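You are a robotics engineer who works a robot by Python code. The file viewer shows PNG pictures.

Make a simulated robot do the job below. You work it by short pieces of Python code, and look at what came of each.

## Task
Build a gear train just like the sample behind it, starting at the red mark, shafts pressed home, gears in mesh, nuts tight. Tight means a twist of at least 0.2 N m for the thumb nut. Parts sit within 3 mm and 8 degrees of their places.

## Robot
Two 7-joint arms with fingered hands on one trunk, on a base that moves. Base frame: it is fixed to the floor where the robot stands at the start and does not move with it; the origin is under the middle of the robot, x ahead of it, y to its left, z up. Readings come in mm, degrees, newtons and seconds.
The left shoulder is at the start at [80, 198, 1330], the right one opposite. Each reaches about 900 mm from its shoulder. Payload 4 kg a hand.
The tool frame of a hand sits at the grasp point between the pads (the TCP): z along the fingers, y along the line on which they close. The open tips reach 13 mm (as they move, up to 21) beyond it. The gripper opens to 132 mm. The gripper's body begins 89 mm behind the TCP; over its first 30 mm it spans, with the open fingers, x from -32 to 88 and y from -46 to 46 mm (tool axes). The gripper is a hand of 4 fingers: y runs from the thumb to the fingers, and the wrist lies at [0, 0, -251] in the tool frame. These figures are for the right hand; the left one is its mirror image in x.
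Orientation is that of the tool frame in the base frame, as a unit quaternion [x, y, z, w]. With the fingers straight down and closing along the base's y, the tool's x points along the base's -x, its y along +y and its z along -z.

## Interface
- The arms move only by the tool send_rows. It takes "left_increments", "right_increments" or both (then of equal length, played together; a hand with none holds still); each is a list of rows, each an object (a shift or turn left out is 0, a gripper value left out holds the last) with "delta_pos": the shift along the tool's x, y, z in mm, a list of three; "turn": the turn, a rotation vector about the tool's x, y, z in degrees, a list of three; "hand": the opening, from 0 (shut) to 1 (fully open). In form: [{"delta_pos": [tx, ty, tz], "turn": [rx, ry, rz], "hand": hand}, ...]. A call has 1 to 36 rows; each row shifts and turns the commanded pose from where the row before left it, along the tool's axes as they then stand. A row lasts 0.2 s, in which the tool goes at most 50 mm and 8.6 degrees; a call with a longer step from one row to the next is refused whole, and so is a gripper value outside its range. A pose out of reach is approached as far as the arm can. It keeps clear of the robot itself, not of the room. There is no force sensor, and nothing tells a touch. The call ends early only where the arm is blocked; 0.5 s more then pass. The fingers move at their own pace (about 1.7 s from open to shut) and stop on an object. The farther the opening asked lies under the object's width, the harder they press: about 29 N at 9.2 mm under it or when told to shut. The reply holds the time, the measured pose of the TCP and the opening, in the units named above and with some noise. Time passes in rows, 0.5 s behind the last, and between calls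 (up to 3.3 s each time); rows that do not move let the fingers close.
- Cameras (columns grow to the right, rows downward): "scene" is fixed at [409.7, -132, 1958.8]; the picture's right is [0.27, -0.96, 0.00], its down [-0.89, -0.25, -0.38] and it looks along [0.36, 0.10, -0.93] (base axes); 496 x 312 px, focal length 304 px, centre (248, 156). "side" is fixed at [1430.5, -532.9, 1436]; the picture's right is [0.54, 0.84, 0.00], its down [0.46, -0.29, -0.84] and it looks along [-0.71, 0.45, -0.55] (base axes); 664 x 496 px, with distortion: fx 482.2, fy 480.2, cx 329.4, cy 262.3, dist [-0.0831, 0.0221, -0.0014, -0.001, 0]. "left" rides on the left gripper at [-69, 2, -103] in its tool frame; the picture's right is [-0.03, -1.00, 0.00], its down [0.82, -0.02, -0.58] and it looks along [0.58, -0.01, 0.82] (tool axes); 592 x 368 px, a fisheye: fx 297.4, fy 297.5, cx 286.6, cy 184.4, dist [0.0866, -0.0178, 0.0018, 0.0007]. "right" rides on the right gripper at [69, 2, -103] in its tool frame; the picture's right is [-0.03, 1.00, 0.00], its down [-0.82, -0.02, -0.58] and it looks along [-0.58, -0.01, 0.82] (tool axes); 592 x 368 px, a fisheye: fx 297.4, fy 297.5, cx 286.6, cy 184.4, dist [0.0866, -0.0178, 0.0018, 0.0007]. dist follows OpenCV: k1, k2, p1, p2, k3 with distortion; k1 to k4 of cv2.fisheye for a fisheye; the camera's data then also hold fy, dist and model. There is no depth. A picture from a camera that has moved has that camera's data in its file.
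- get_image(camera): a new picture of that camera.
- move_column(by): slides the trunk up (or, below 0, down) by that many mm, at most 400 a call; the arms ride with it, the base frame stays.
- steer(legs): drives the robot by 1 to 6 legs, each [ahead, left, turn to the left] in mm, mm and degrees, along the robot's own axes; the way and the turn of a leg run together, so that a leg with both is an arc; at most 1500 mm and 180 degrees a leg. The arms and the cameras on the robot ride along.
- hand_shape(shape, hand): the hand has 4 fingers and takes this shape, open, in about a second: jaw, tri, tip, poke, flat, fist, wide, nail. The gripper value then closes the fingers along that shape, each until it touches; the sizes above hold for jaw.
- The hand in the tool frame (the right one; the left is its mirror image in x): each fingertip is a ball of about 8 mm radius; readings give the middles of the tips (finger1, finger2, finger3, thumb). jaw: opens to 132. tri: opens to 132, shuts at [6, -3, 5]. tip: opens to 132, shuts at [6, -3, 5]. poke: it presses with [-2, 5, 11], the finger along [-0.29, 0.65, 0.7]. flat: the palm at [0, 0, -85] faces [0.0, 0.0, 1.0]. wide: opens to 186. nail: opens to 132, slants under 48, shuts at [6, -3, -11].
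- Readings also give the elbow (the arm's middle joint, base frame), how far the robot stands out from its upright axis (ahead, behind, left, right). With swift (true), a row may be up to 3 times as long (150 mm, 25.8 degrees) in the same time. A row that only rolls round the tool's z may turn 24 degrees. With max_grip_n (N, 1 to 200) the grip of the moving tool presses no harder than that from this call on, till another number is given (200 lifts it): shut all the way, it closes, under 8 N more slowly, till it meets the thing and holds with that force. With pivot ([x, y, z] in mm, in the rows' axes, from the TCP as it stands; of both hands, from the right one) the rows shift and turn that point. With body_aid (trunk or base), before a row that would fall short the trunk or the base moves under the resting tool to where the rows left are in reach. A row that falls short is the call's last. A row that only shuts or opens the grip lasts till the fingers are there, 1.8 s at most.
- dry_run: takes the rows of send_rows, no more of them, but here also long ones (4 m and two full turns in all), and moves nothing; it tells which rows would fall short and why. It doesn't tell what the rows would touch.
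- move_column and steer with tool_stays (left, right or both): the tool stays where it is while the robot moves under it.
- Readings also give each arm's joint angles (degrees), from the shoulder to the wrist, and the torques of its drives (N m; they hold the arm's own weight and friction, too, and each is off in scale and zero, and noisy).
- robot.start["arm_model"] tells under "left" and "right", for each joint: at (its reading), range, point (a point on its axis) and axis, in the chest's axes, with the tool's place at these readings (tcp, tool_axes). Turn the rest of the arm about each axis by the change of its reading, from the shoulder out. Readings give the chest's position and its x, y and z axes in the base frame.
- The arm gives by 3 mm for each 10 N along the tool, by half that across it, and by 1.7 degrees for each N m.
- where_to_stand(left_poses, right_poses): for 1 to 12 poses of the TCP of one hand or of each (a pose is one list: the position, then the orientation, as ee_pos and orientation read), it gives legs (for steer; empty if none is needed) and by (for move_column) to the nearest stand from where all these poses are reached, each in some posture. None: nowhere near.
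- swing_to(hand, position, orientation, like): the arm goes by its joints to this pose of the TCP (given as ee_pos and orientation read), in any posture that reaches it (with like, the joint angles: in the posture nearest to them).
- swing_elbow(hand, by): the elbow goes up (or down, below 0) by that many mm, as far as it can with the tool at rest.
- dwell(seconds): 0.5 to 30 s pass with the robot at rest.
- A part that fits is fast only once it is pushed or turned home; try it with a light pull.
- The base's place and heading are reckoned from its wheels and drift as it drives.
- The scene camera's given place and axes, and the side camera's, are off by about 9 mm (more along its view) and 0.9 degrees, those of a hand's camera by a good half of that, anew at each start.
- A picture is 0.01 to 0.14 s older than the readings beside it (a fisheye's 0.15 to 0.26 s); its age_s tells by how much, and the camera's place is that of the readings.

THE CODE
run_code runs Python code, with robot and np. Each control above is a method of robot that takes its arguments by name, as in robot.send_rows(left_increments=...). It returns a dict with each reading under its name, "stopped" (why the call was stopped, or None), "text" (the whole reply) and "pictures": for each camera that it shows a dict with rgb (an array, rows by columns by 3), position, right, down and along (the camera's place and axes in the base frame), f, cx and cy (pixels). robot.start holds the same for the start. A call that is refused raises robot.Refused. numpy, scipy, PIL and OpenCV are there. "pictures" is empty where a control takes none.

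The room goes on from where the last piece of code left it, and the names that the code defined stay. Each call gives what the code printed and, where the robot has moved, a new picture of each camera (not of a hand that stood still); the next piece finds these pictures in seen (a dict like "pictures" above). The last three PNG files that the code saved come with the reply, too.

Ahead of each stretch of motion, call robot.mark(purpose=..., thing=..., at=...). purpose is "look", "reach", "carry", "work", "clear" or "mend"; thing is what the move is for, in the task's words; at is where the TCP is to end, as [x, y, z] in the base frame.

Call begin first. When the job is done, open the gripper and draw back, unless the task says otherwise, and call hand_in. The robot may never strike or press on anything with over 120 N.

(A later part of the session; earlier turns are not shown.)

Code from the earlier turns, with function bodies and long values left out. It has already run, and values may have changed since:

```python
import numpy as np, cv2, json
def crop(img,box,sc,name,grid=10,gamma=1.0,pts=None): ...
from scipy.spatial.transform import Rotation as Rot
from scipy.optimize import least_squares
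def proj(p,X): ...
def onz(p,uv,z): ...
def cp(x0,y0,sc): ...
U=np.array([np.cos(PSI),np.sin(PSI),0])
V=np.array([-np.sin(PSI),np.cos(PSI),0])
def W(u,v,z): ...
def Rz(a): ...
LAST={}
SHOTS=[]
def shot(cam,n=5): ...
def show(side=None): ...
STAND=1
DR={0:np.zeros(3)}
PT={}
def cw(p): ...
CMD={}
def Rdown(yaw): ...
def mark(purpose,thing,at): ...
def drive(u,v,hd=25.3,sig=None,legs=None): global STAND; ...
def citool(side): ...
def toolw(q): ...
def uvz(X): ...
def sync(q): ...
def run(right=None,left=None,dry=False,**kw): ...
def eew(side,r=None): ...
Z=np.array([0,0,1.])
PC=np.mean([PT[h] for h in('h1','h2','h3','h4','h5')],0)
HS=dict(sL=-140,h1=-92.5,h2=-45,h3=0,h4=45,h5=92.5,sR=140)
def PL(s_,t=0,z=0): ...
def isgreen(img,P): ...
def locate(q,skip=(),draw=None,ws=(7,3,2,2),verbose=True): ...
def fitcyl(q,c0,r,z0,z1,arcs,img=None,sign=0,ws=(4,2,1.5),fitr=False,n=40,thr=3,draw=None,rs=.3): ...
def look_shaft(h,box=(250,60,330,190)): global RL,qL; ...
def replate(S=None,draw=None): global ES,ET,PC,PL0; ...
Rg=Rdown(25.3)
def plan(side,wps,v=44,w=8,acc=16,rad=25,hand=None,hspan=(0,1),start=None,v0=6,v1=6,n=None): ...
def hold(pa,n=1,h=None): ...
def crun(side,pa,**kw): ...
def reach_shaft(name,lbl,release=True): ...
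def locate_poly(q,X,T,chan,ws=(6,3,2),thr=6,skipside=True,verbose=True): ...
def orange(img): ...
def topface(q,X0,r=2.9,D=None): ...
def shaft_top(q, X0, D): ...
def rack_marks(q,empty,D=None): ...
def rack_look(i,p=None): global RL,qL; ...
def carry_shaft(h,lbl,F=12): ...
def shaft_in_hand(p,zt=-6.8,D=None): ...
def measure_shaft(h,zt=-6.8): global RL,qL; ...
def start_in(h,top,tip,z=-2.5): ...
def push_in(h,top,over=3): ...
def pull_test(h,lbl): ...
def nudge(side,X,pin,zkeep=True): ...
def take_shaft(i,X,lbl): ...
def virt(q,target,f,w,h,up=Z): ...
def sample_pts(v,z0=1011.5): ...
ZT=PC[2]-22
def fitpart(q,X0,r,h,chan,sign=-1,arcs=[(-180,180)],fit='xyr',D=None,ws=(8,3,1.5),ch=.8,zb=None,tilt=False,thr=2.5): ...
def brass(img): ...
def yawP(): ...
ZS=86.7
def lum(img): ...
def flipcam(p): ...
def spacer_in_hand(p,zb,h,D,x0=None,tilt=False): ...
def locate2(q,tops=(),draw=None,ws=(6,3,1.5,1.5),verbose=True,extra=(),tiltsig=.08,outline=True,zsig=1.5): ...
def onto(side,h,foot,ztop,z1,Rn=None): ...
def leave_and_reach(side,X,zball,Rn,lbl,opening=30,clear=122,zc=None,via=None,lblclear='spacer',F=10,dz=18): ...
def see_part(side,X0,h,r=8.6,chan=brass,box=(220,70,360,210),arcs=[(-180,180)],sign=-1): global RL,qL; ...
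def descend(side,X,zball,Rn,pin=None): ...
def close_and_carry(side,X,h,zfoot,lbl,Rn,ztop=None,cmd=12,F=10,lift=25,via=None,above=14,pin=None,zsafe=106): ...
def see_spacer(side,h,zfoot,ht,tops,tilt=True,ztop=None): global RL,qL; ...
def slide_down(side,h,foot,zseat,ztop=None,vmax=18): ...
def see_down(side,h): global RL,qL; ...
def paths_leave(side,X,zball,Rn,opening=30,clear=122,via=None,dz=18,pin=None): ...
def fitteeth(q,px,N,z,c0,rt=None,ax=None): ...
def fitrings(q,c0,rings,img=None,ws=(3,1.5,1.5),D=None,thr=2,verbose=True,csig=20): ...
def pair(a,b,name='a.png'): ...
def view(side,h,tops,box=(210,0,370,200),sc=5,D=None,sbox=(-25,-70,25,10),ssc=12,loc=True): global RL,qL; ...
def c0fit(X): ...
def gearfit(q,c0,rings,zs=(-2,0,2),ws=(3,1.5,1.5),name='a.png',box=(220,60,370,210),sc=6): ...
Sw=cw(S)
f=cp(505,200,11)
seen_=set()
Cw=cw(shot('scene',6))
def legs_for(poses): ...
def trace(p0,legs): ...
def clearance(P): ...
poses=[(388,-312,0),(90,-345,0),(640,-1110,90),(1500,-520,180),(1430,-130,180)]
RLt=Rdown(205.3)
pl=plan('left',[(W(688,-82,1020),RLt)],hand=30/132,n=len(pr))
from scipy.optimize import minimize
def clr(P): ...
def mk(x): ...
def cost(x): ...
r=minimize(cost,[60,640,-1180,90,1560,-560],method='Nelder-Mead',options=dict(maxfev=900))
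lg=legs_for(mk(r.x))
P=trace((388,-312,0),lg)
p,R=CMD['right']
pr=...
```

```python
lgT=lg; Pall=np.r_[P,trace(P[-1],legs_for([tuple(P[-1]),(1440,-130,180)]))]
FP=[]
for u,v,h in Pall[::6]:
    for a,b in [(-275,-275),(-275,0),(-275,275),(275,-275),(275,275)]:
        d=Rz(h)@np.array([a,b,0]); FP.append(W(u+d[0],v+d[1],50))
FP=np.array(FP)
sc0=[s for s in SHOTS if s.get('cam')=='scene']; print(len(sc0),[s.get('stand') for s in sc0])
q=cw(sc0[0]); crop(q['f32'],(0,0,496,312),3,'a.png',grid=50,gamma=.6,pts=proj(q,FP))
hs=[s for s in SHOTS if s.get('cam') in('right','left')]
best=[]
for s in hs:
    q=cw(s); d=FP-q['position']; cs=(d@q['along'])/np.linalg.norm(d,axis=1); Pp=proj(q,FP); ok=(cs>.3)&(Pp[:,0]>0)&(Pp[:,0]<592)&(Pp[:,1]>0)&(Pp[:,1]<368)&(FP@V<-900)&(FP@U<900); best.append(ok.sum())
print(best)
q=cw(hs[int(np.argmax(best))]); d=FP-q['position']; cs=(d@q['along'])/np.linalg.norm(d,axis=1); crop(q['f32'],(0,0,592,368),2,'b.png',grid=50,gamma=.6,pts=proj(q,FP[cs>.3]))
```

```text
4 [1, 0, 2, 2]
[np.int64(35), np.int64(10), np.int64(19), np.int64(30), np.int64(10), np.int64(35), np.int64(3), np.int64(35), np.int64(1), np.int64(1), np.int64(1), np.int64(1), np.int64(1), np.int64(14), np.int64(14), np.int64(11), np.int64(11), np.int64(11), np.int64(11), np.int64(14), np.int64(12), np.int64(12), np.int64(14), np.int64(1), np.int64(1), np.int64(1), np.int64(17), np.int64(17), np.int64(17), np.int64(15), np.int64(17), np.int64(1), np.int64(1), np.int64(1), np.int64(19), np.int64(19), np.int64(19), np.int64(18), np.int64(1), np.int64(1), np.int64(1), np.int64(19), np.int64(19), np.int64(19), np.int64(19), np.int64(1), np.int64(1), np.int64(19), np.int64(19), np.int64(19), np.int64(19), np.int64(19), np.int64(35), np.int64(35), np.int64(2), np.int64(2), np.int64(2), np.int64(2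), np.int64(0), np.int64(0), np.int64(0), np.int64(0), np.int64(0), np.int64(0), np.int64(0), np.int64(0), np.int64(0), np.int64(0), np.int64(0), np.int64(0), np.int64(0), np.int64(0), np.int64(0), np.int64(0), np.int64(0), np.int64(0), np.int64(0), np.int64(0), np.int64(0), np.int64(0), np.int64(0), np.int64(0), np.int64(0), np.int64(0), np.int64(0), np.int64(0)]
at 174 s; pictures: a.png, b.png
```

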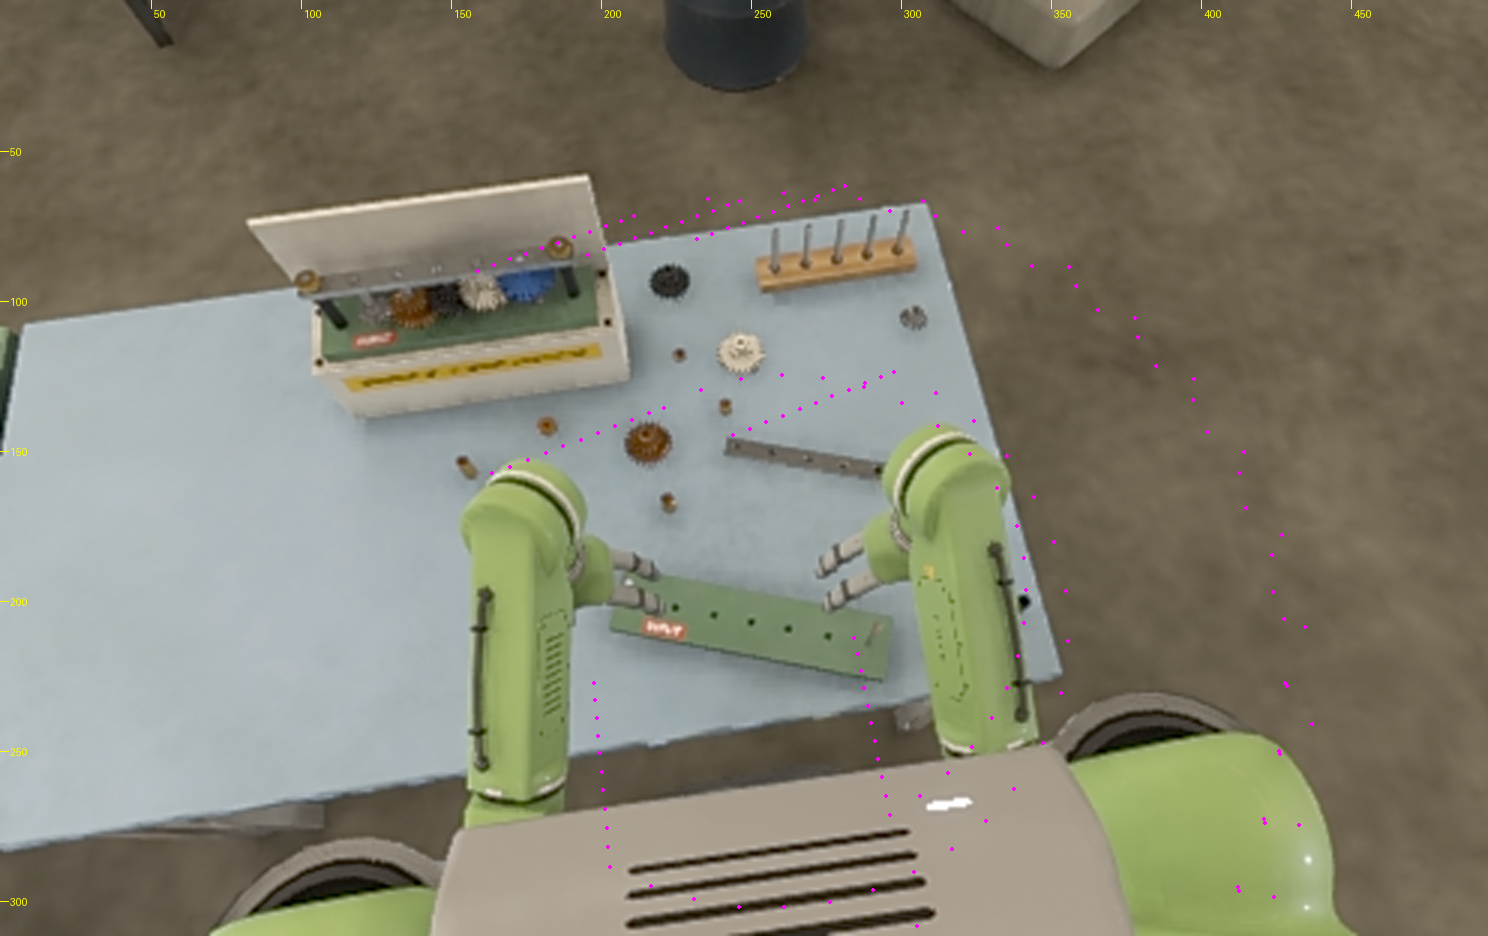

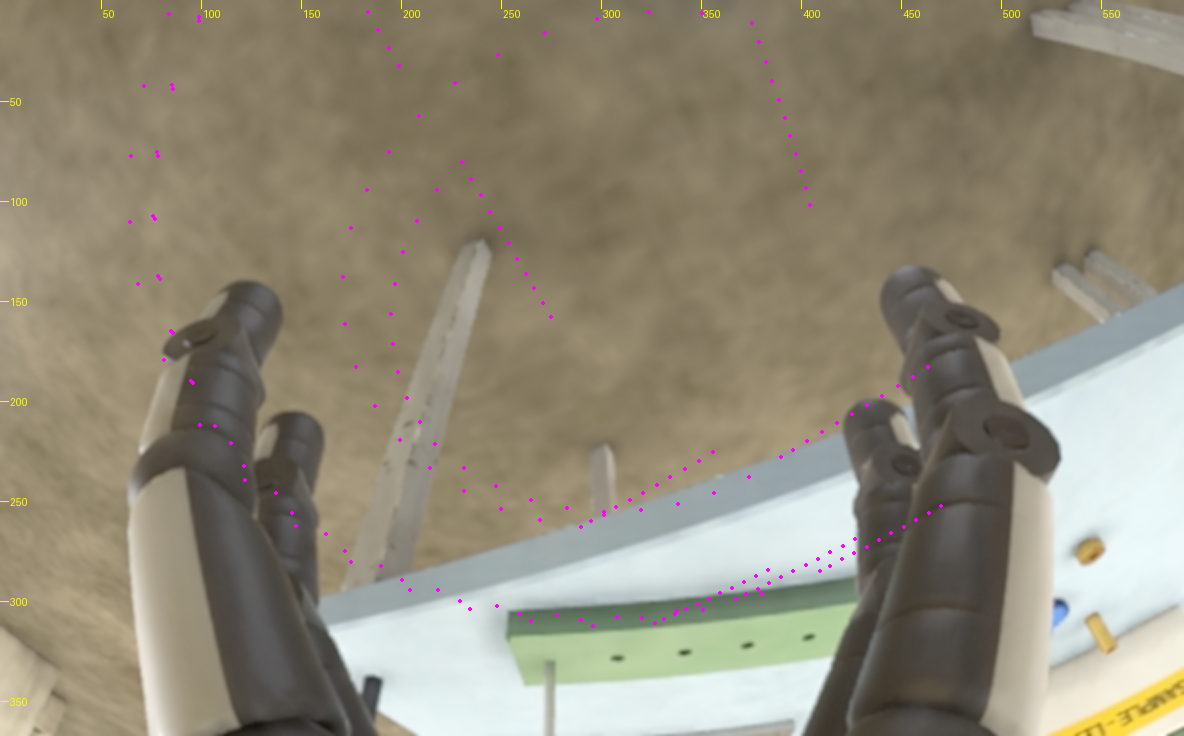

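```python
mark('clear','grey gear',W(688,-500,1015))
run(right=pr)
S=shot('side',6); c_=proj(cw(S),PL(0))[0]; crop(S['f32'],(c_[0]-80,c_[1]-70,c_[0]+80,c_[1]+45),8,'a.png',grid=10,gamma=.8); replate(cw(S))
mark('reach','short spacer and post behind the sample',PT['sp10b']+10*Z)
drive(0,0,legs=lgT[:2]); show()
```

```text
right t 178.9 cmd [ 688. -500. 1015.] ee-cmd [-2.4 -0.  -2.2] yaw 25.45 tilt [0.27 0.17] w 28.6 chest 1398.2 stop None tq [0.89, 1.95, 9.2, 6.19]
plate moved [-0.21 -0.31  0.05] res 0.18
legs [[-351.8, 7.0, 0.0], [-158.1, -1046.5, 73.3]] base [  517. -1200.] 98.5 stop None t 186.4
t 186.4 stop None base [  517. -1200.] 98.5 chest z 1397.6
left [ 557.  -516.4 1012.9] uv [ 282.9 -704.9] z-axis [-0.006 -0.    -1.   ] yaw -171.3 w 131.9 q [27.6, -28.5, 78.9, 64.0, 116.6, 151.8, -90.6] 
   tips [[-17.1, 73.5, 5.5], [18.8, 74.2, 4.6], [18.6, -73.7, 5.1], [-17.7, -74.8, 5.1]]
right [1127.4 -530.8 1011.5] uv [ 792.4 -961.7] z-axis [-0.005  0.004 -1.   ] yaw 98.8 w 28.6 q [-0.7, -55.6, 70.3, 104.0, 105.0, 164.8, 15.3] 
   tips [[18.1, 23.3, 6.2], [-18.2, 22.9, 5.1], [-17.8, -21.9, 5.4], [17.8, -22.6, 6.4]]
at 186 s; pictures: scene, right, left, side, a.png
```

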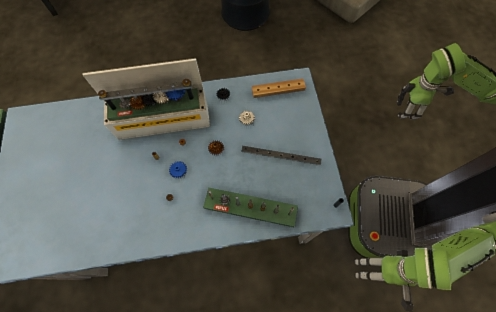

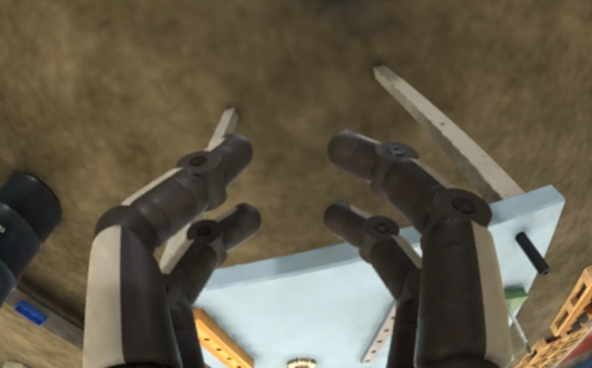

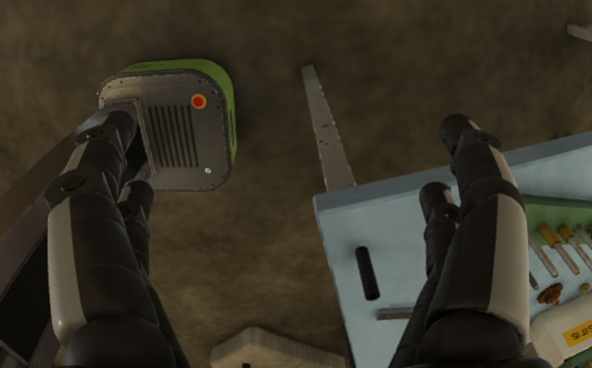

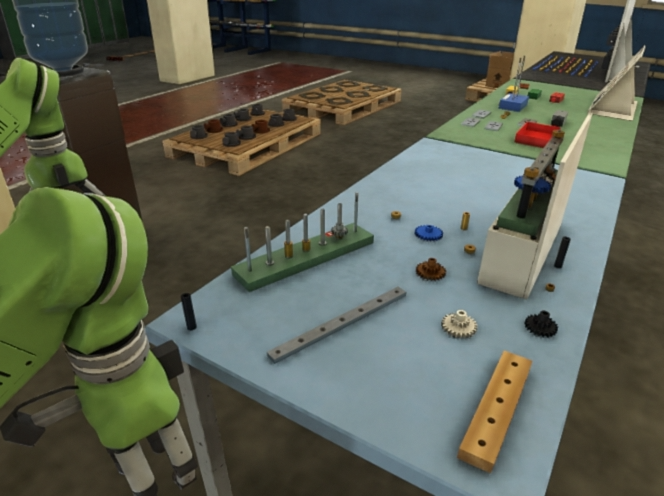

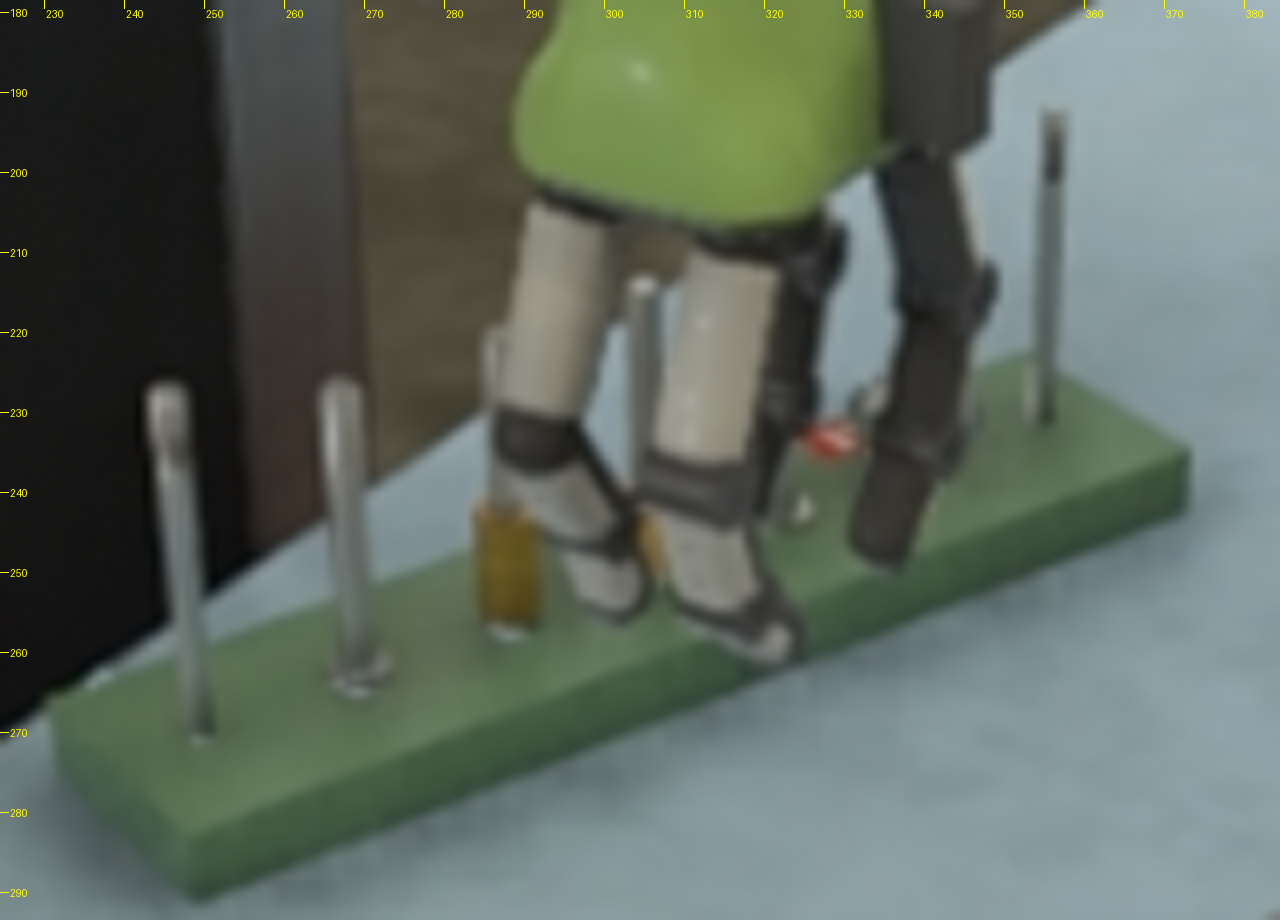

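```python
S=shot('side',10); replate(cw(S)); Cfree=shot('scene',10); Lq=shot('left',5); Rq=shot('right',5)
print(DR[STAND])
pts_=np.array([PT['post1'],W(431,-704,ZT),W(1130,-704,ZT),W(475,-658,0),W(1085,-660,0),PT['brown'],PT['white'],PT['bar5'],PL(HS['sR'],0,100),PL(HS['h5'],0,ZS)])
crop(Lq['f32'],(280,40,592,368),4,'a.png',grid=20,gamma=.6,pts=proj(cw(Lq),pts_))
crop(Rq['f32'],(180,40,592,368),3,'b.png',grid=20,gamma=.8,pts=proj(cw(Rq),pts_))
crop(S['f32'],(0,250,250,496),4,'c.png',grid=20,gamma=.8)
```

```text
plate moved [-0.51 -0.19  0.09] res 0.19
[-13.94683025  -0.21783926  -0.31923787]
at 186 s; pictures: a.png, b.png, c.png
```

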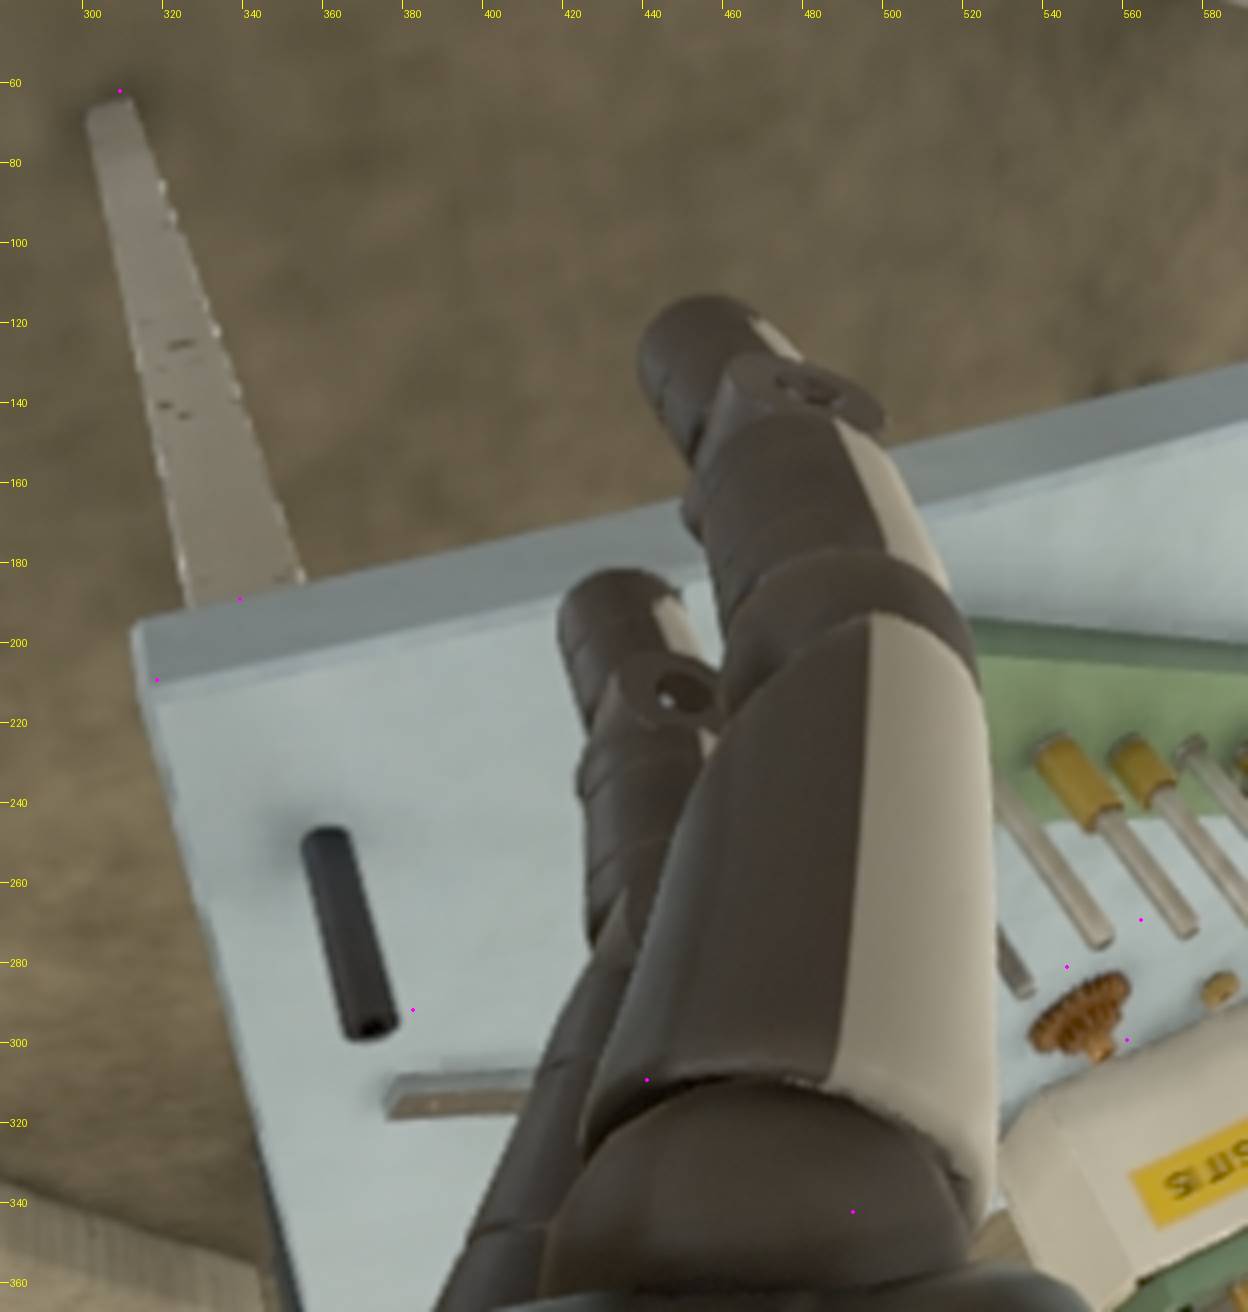

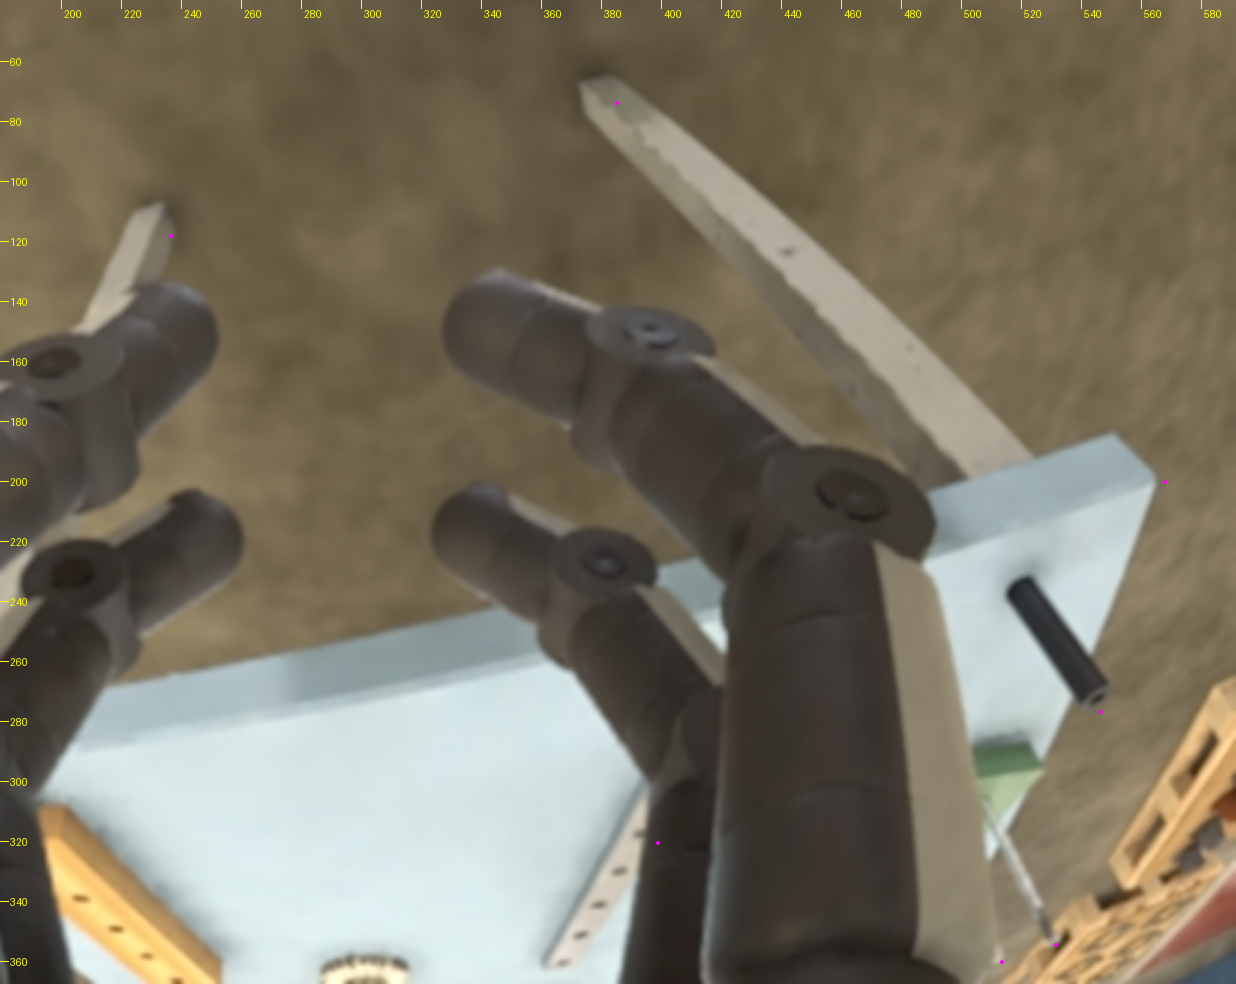

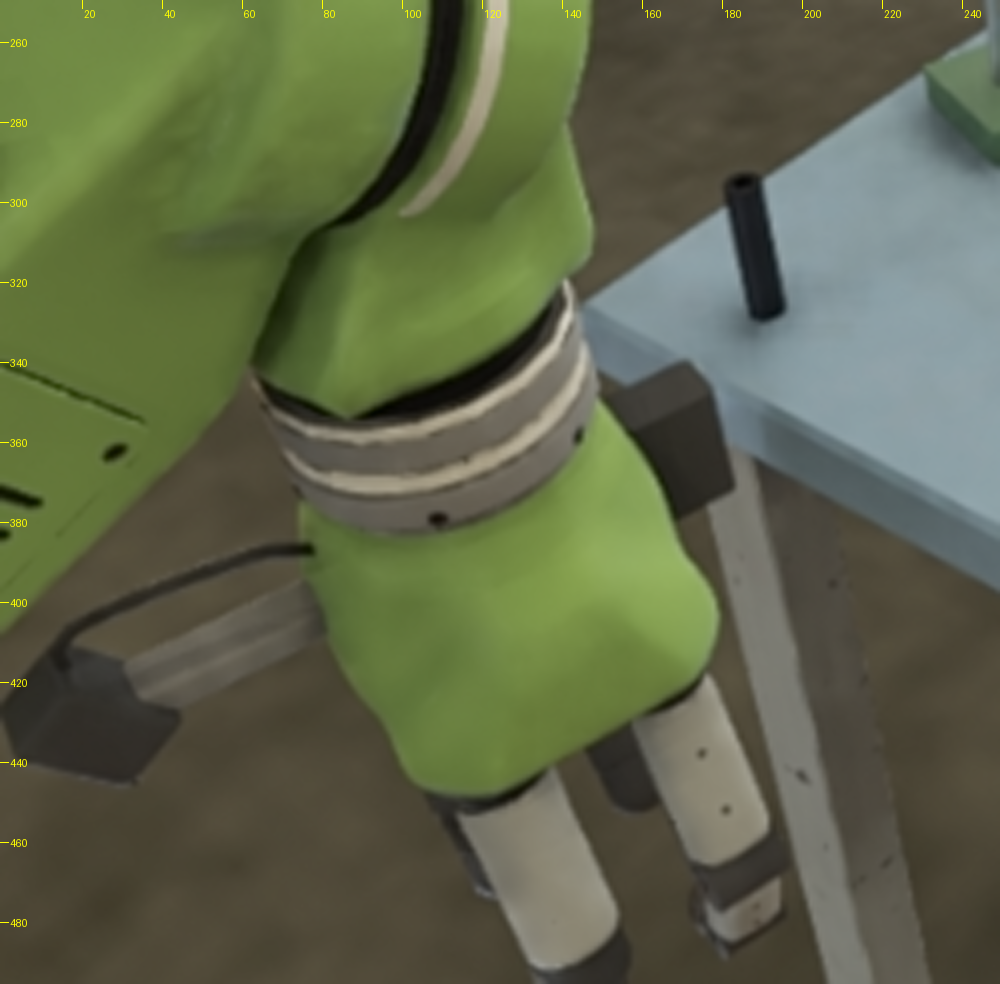

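```python
def refit(obs,sig=(40,40,2),free_z=False):
    """obs: (shot, pixel, world point); fits the drift of the present stand"""
    x0=DR[STAND].copy()
    def f(x):
        DR[STAND]=x; return np.r_[np.concatenate([proj(cw(s),X)[0]-px for s,px,X in obs]),(x-x0)/sig]
    r=least_squares(f,x0,loss='soft_l1',diff_step=None,x_scale=[1,1,.05]); DR[STAND]=r.x; print('drift',r.x.round(2),'res',r.fun[:-3].round(1).reshape(-1,2).tolist())
    x,y,h=LAST['robot x, y, heading']; print('true base',uvz(np.r_[x+r.x[0],y+r.x[1],0]),round(h+r.x[2]-25.3,2))
fa=cp(280,40,4); fb=cp(180,40,3)
refit([(Lq,fa(371,1027),PT['post1']),(Lq,fa(1024,990),PL(HS['sR'],0,100)),(Lq,fa(1101,941),PL(HS['h5'],0,ZS)),(Lq,fa(1188,931),PL(HS['h4'],0,ZS)),(Lq,fa(1100,1054),PT['brown']),(Rq,fb(1095,695),PT['post1']),(Rq,fb(1052,944),PL(HS['sR'],0,100)),(Rq,fb(619,871),PT['bar4']),(Rq,fb(599,904),PT['bar3'])])
p,R=toolw(cw(Rq)); Sw=cw(S); print(R.T@(Sw['position']-p))
G=np.array([p+R@np.array([x,0,z]) for x in(-60,-50,-40,-30,0,30,60,90) for z in range(-320,20,20)])
crop(S['f32'],(0,170,250,496),4,'a.png',grid=20,gamma=.8,pts=proj(Sw,G))
```

```text
drift [-21.11   9.78   0.03] res [[0.2, 0.5], [0.0, 1.0], [0.3, 1.2], [0.0, 1.1], [0.4, 0.4], [1.3, 1.6], [0.2, -0.9], [1.4, 0.4], [1.2, 0.3]]
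true base [  502.2 -1181.7     0. ] 73.23
[  56.44967637 -319.45338334 -419.90815307]
at 186 s; pictures: a.png
```

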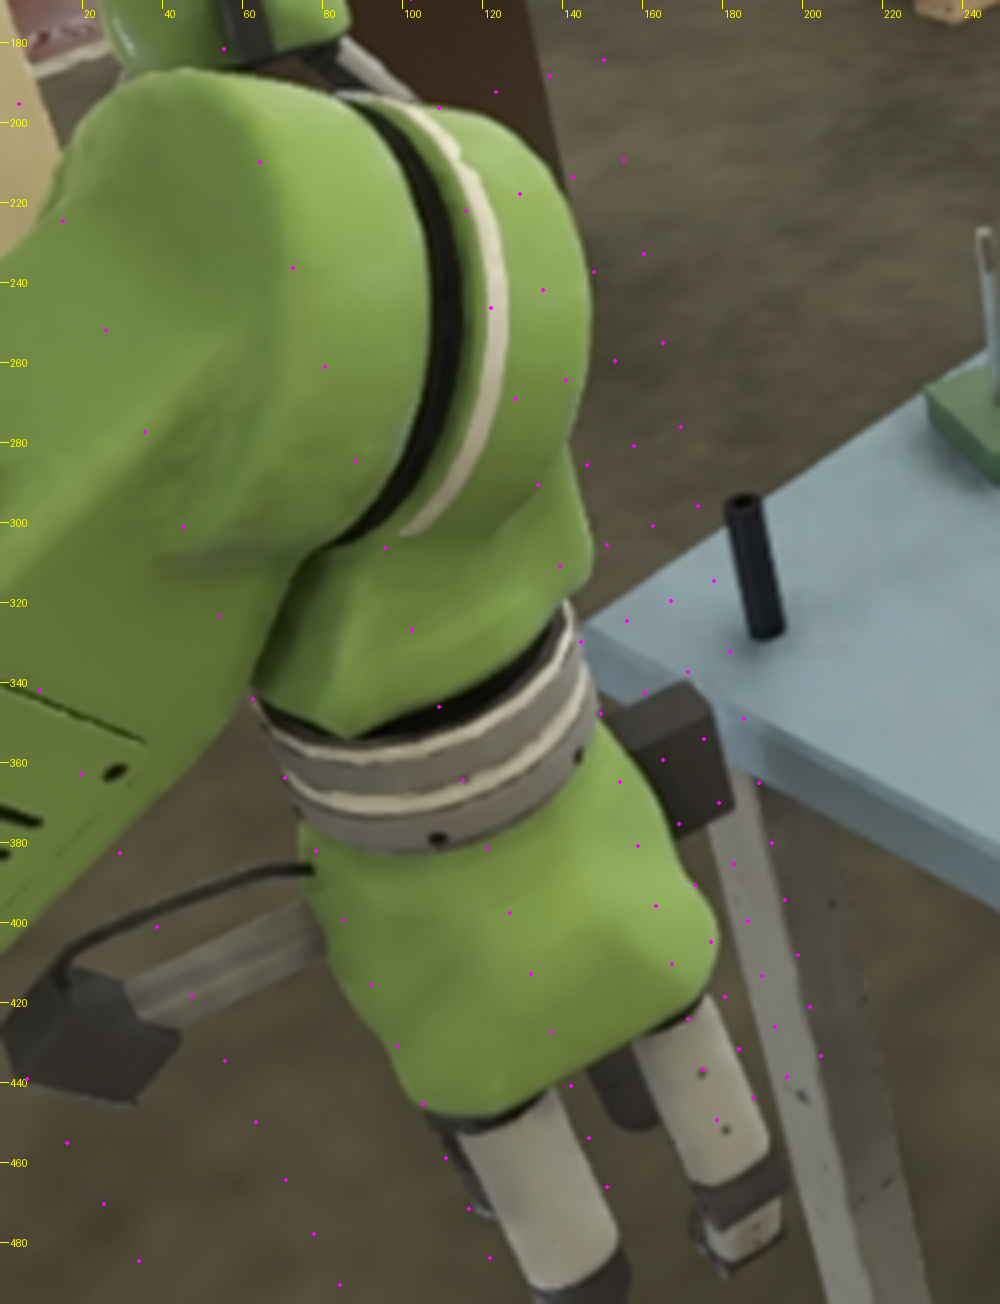

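```python
def Ry(a): return Rot.from_euler('y',a,degrees=True).as_matrix()
x,y,h=LAST['robot x, y, heading']
def rel(a,l,z): return np.array([x,y,0])+Rz(h)@np.array([a,l,z])
RLf=Rdown(h+180)@Ry(5.5); RRf=Rdown(h)@Ry(-7)
print((Rz(-h)@RLf)[:,2],(Rz(-h)@RRf)[:,2])
for A,vc in [(406,-130),(440,-130),(480,-130),(440,-60)]:
    lL=vc+180; lR=vc+79
    pl=plan('left',[(rel(A-60,lL+90,950),RLf),(rel(A-55,lL,905),RLf),(rel(A-18,lL,875),RLf),(rel(A-50,lL,900),RLf),(rel(A-40,300,1000),Rdown(h+90))],v=48,acc=60,w=8.5)
    pr=plan('right',[(rel(A-60,lR,980),RRf),(rel(A-18,lR,930),RRf),(rel(A-60,lR,980),RRf)],v=48,acc=60)
    print(A,vc,len(pl),run(left=pl,dry=True)[:260],'|',run(right=pr,dry=True)[:260])
```

```text
[ 9.58457525e-02  3.22279724e-17 -9.95396198e-01] [ 1.21869343e-01 -4.02348639e-19 -9.92546152e-01]
406 -130 26 every row is in reach | every row is in reach
440 -130 26 every row is in reach | every row is in reach
480 -130 26 every row is in reach | every row is in reach
440 -60 26 every row is in reach | every row is in reach
at 186 s; pictures: scene, side
```

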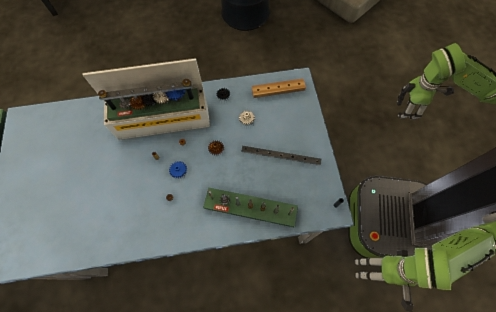

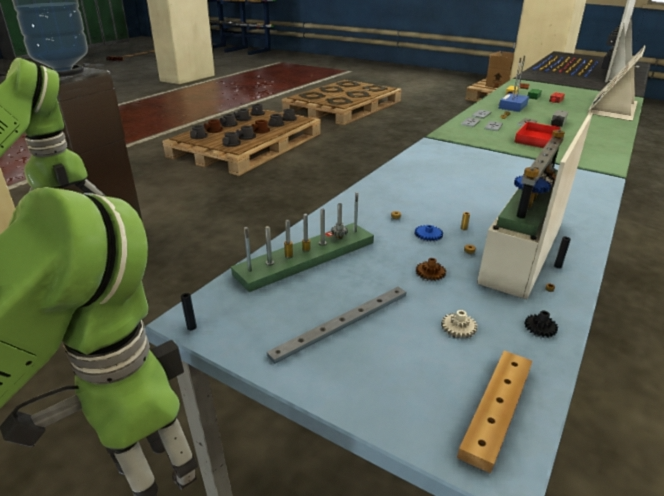

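```python
poses=[(502,-1182,73.23),(1545,-540,180),(1484,-130,180)]
lg=legs_for(poses); print(np.round(lg),clr(trace(poses[0],lg)).min(1))
drive(0,0,legs=lg); show()
Lq=shot('left',5); Rq=shot('right',5)
KP={n:PT[n] for n in['sp10b','post2','black','white','wallR','wallL','rkNL','rkFR','bar1','bar3','bar5','post1']}
KP.update({'rk%d'%i:np.r_[PT['sh%d'%i][:2],882] for i in range(1,6)}); KP['wc']=W(1012,-237,ZT)
pts_=np.array(list(KP.values()))
crop(Lq['f32'],(0,0,592,368),3,'a.png',grid=20,gamma=.6,pts=proj(cw(Lq),pts_))
crop(Rq['f32'],(0,0,592,368),3,'b.png',grid=20,gamma=.8,pts=proj(cw(Rq),pts_))
```

```text
[[ -124. -1416.   107.]
 [   61.  -410.     0.]] [193.92432471 106.7788343 ]
legs [[-123.9, -1416.3, 106.8], [61.0, -410.0, 0.0]] base [1507. -129.] -153.5 stop None t 196.5
t 196.5 stop None base [1507. -129.] -153.5 chest z 1397.6
left [1218.4   18.4 1012.4] uv [1109.4 -504.1] z-axis [ 0.  0. -1.] yaw -63.6 w 131.9 q [27.6, -28.5, 79.0, 63.9, 116.5, 151.8, -90.6] 
   tips [[-17.1, 73.5, 5.5], [18.8, 74.2, 4.6], [18.6, -73.7, 5.1], [-17.7, -74.8, 5.1]]
right [1059.9  565.7 1013.1] uv [1200.    58.5] z-axis [-0.006 -0.001 -1.   ] yaw -153.4 w 28.6 q [-0.7, -55.6, 70.3, 104.0, 105.1, 164.8, 15.3] 
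   tips [[18.1, 23.3, 6.2], [-18.2, 22.9, 5.1], [-17.8, -21.9, 5.4], [17.8, -22.6, 6.4]]
at 196 s; pictures: scene, right, left, side, a.png, b.png
```

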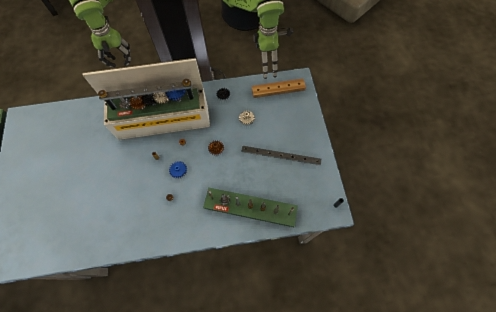

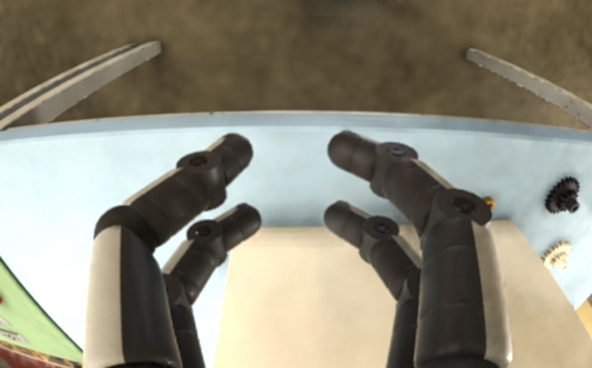

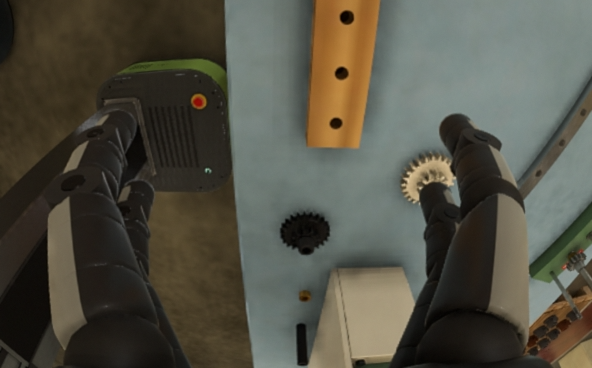

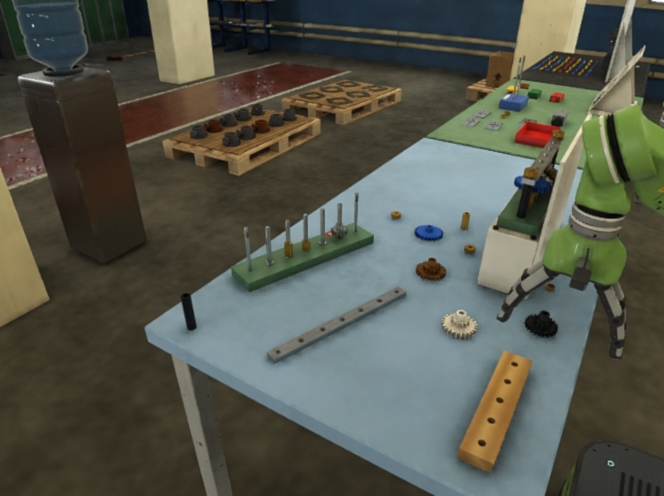

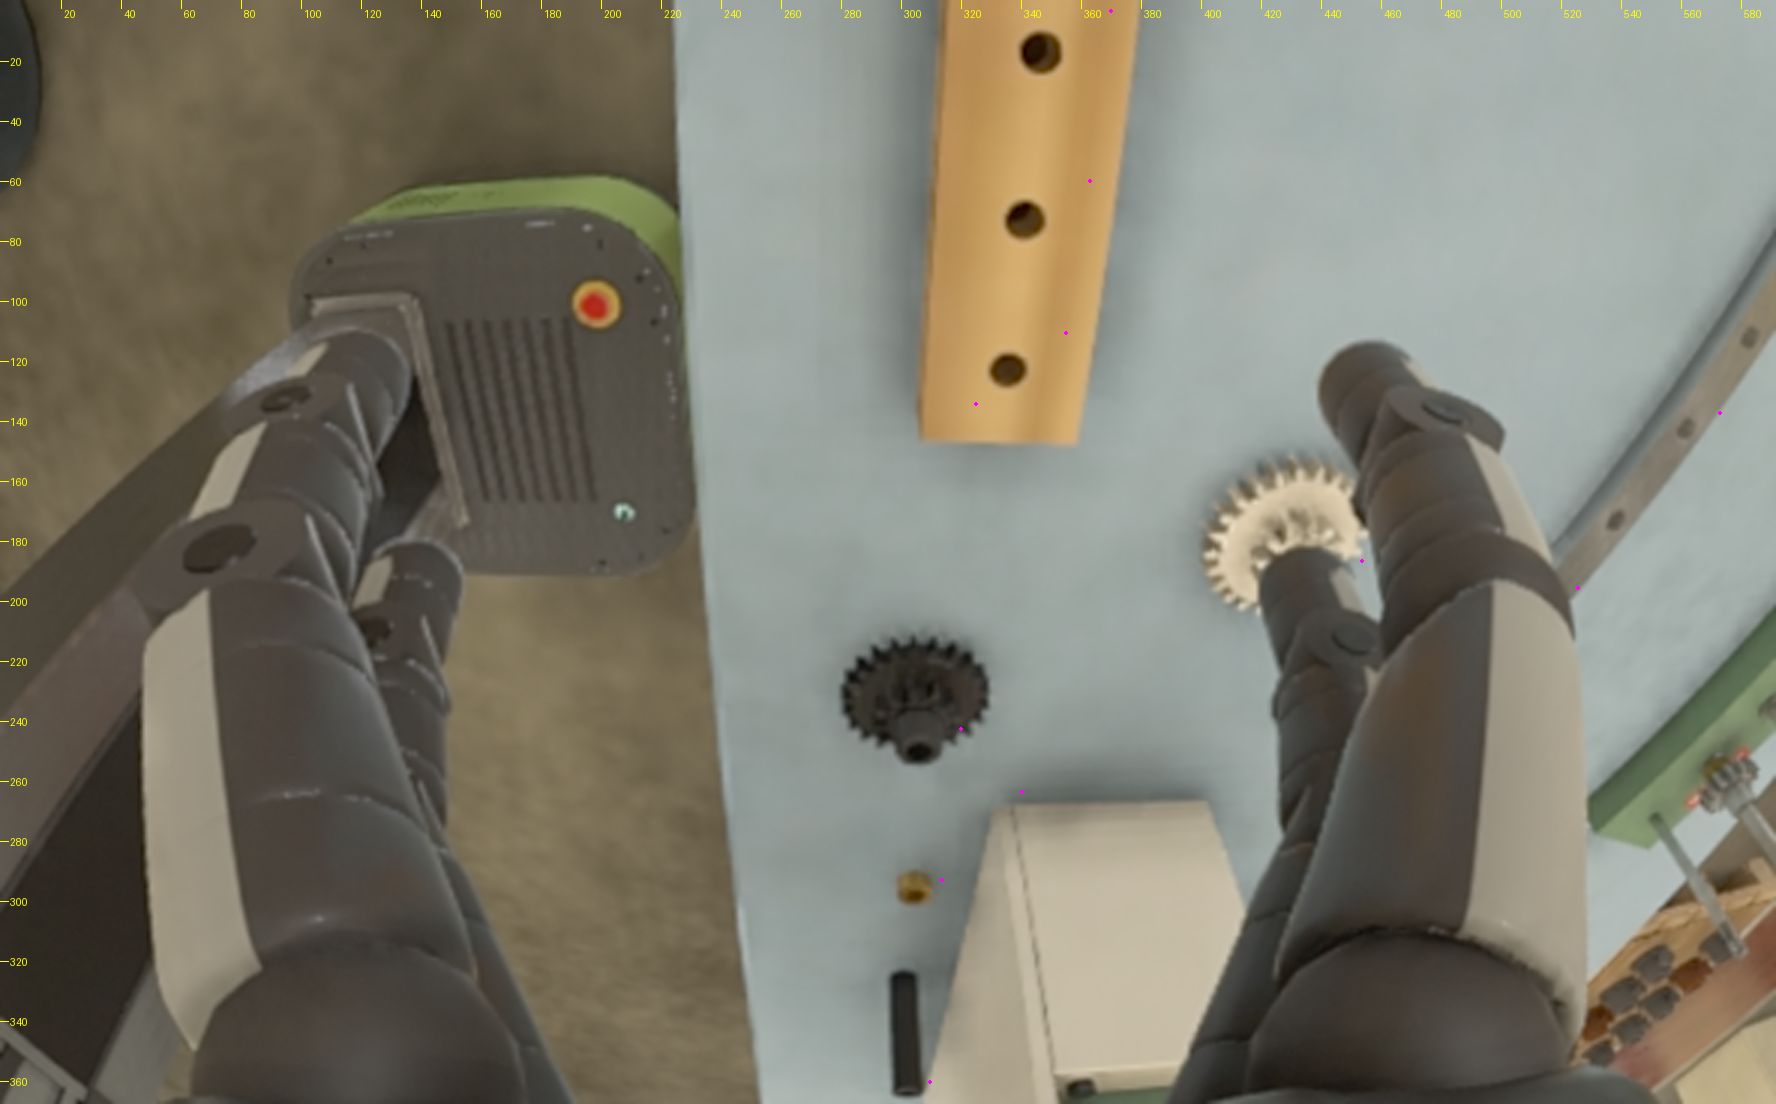

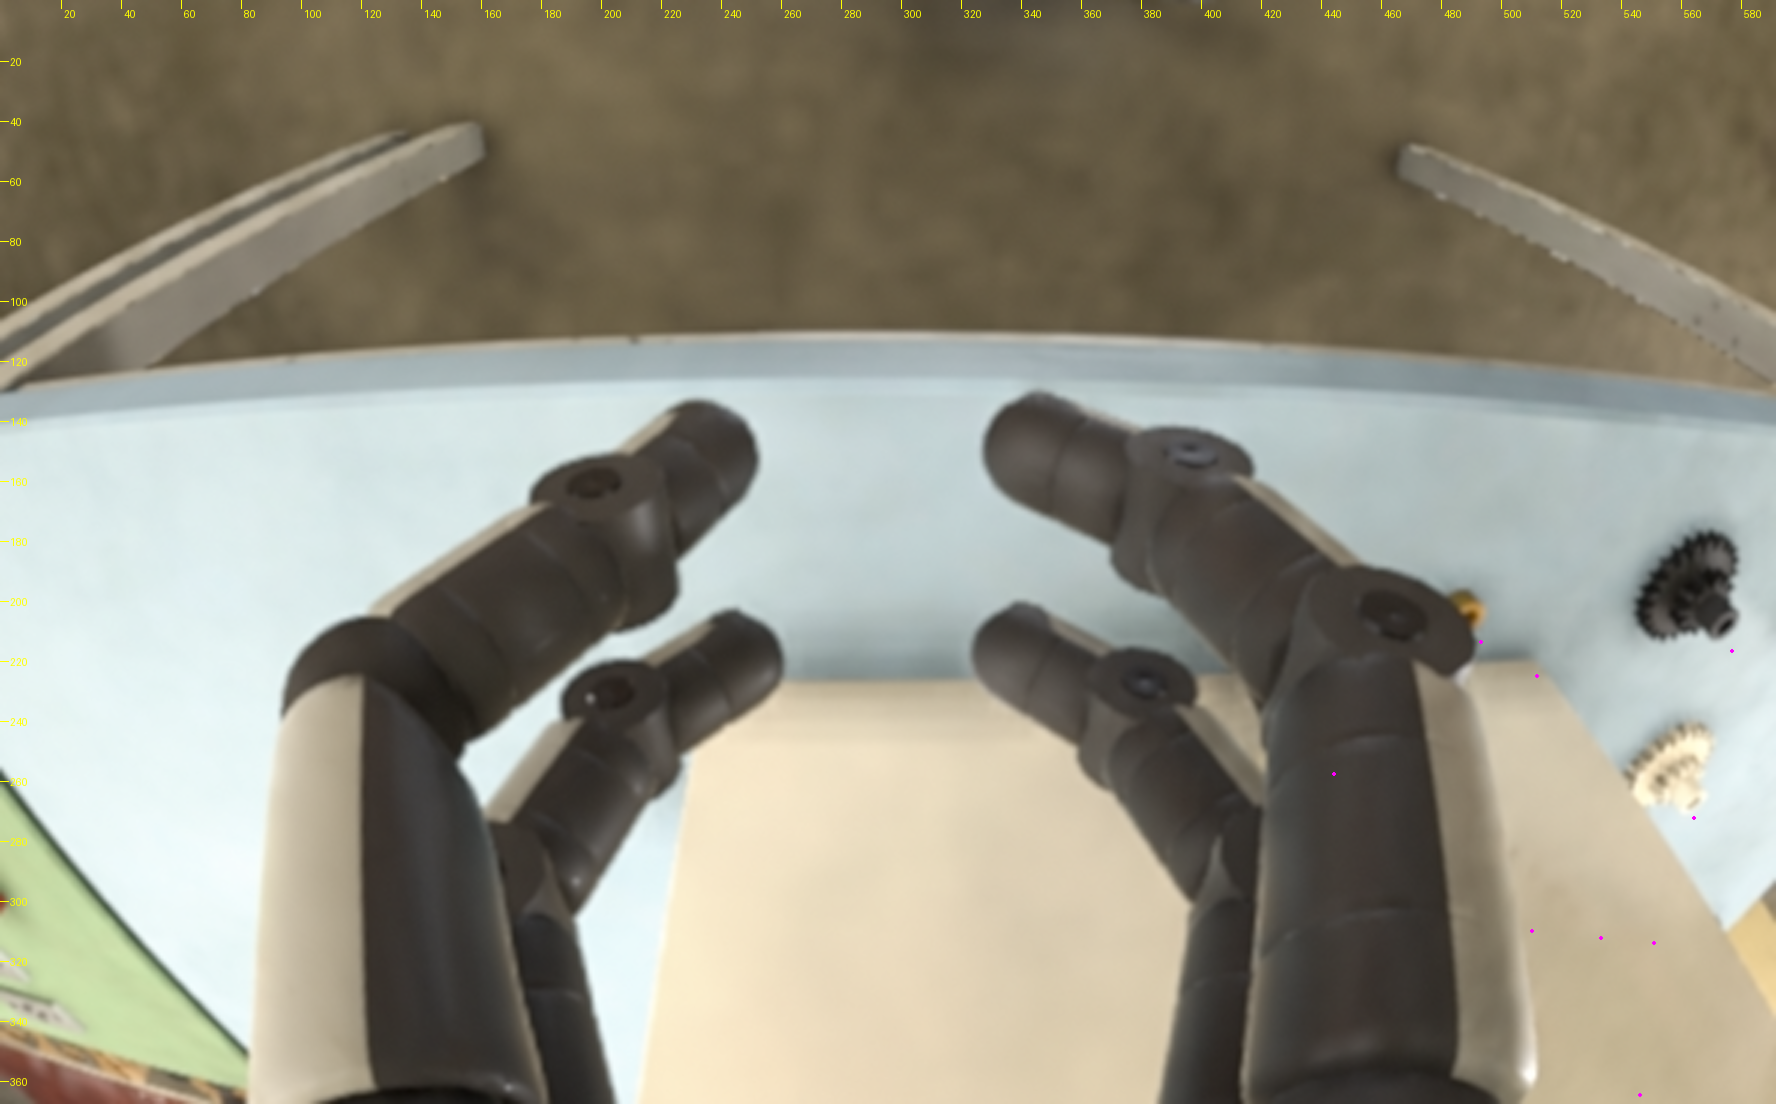

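```python
f=cp(0,0,3)
obs=[(Lq,f(1041,52),np.r_[PT['sh3'][:2],882]),(Lq,f(1025,220),np.r_[PT['sh2'][:2],882]),(Lq,f(1008,369),np.r_[PT['sh1'][:2],882]),(Lq,f(918,751),PT['black']),(Lq,f(914,887),PT['sp10b']-5*Z),(Lq,f(993,805),W(1012,-237,ZT)),(Lq,f(907,1090),PT['post2']),(Lq,f(1615,521),PT['bar2']),(Lq,f(1686,429),PT['bar3']),(Lq,f(1749,337),PT['bar4']),(Rq,f(1722,625),PT['black']),(Rq,f(1533,661),W(1012,-237,ZT)),(Rq,f(1690,803),PT['white'])]
refit(obs)
sync(cw(Lq)); sync(cw(Rq)); print(uvz(eew('left')[0]),uvz(eew('right')[0]))
print(citool('left')); print(citool('right'))
for n,px_,z in[('sp',(914,887),5),('post foot',(904,980),0),('post top',(907,1090),74),('wc',(993,805),0),('w2',(930,1085),0)]: print(n,uvz(onz(cw(Lq),f(*px_)[None],ZT+z)))
for px_ in[(800,682),(950,680),(1230,673),(1500,662)]: print(uvz(onz(cw(Rq),f(*px_)[None],ZT)))
```

```text
drift [-25.46 -10.33  -0.59] res [[-0.0, 0.0], [0.1, 0.3], [-0.4, 0.2], [0.7, -0.0], [-0.1, -0.5], [-1.0, 0.9], [-0.1, 0.3], [0.6, -0.2], [0.7, -0.1], [1.3, 0.6], [2.8, 1.1], [-0.9, -1.8], [2.0, -0.0]]
true base [1479.1 -127.3    0. ] -179.39
sync left [1078.8 -499.3 1012. ] yaw -64.24 tilt [-0.04 -0.11]
sync right [1174.7   64.2 1013.5] yaw -154.08 tilt [-0.21 -0.02]
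[1078.1 -498.4 1012.4] [1174.5   63.2 1013.1]
(array([ -67.62774316,    2.38279801, -103.91344391]), array([[-0.01620919,  0.80770262,  0.58936724],
       [-0.99983611, -0.00833997, -0.01606862],
       [-0.00806336, -0.58953111,  0.80770543]]))
(array([  76.47353382,   -0.79301704, -101.37221917]), array([[-0.02297349, -0.82071673, -0.57087324],
       [ 0.99972359, -0.02171275, -0.00901622],
       [-0.00499547, -0.57092258,  0.8209887 ]]))
sp [1043.7 -178.5  864.9]
post foot [1042.   -67.6  859.9]
post top [1043.9  -80.2  933.9]
wc [1010.8 -239.   859.9]
w2 [1011.9  107.6  859.9]
[1012.8   91.3  859.9]
[1012.8   32.8  859.9]
[1011.9  -82.5  859.9]
[1009.4 -220.   859.9]
at 196 s; pictures: none, as the robot has not moved
```

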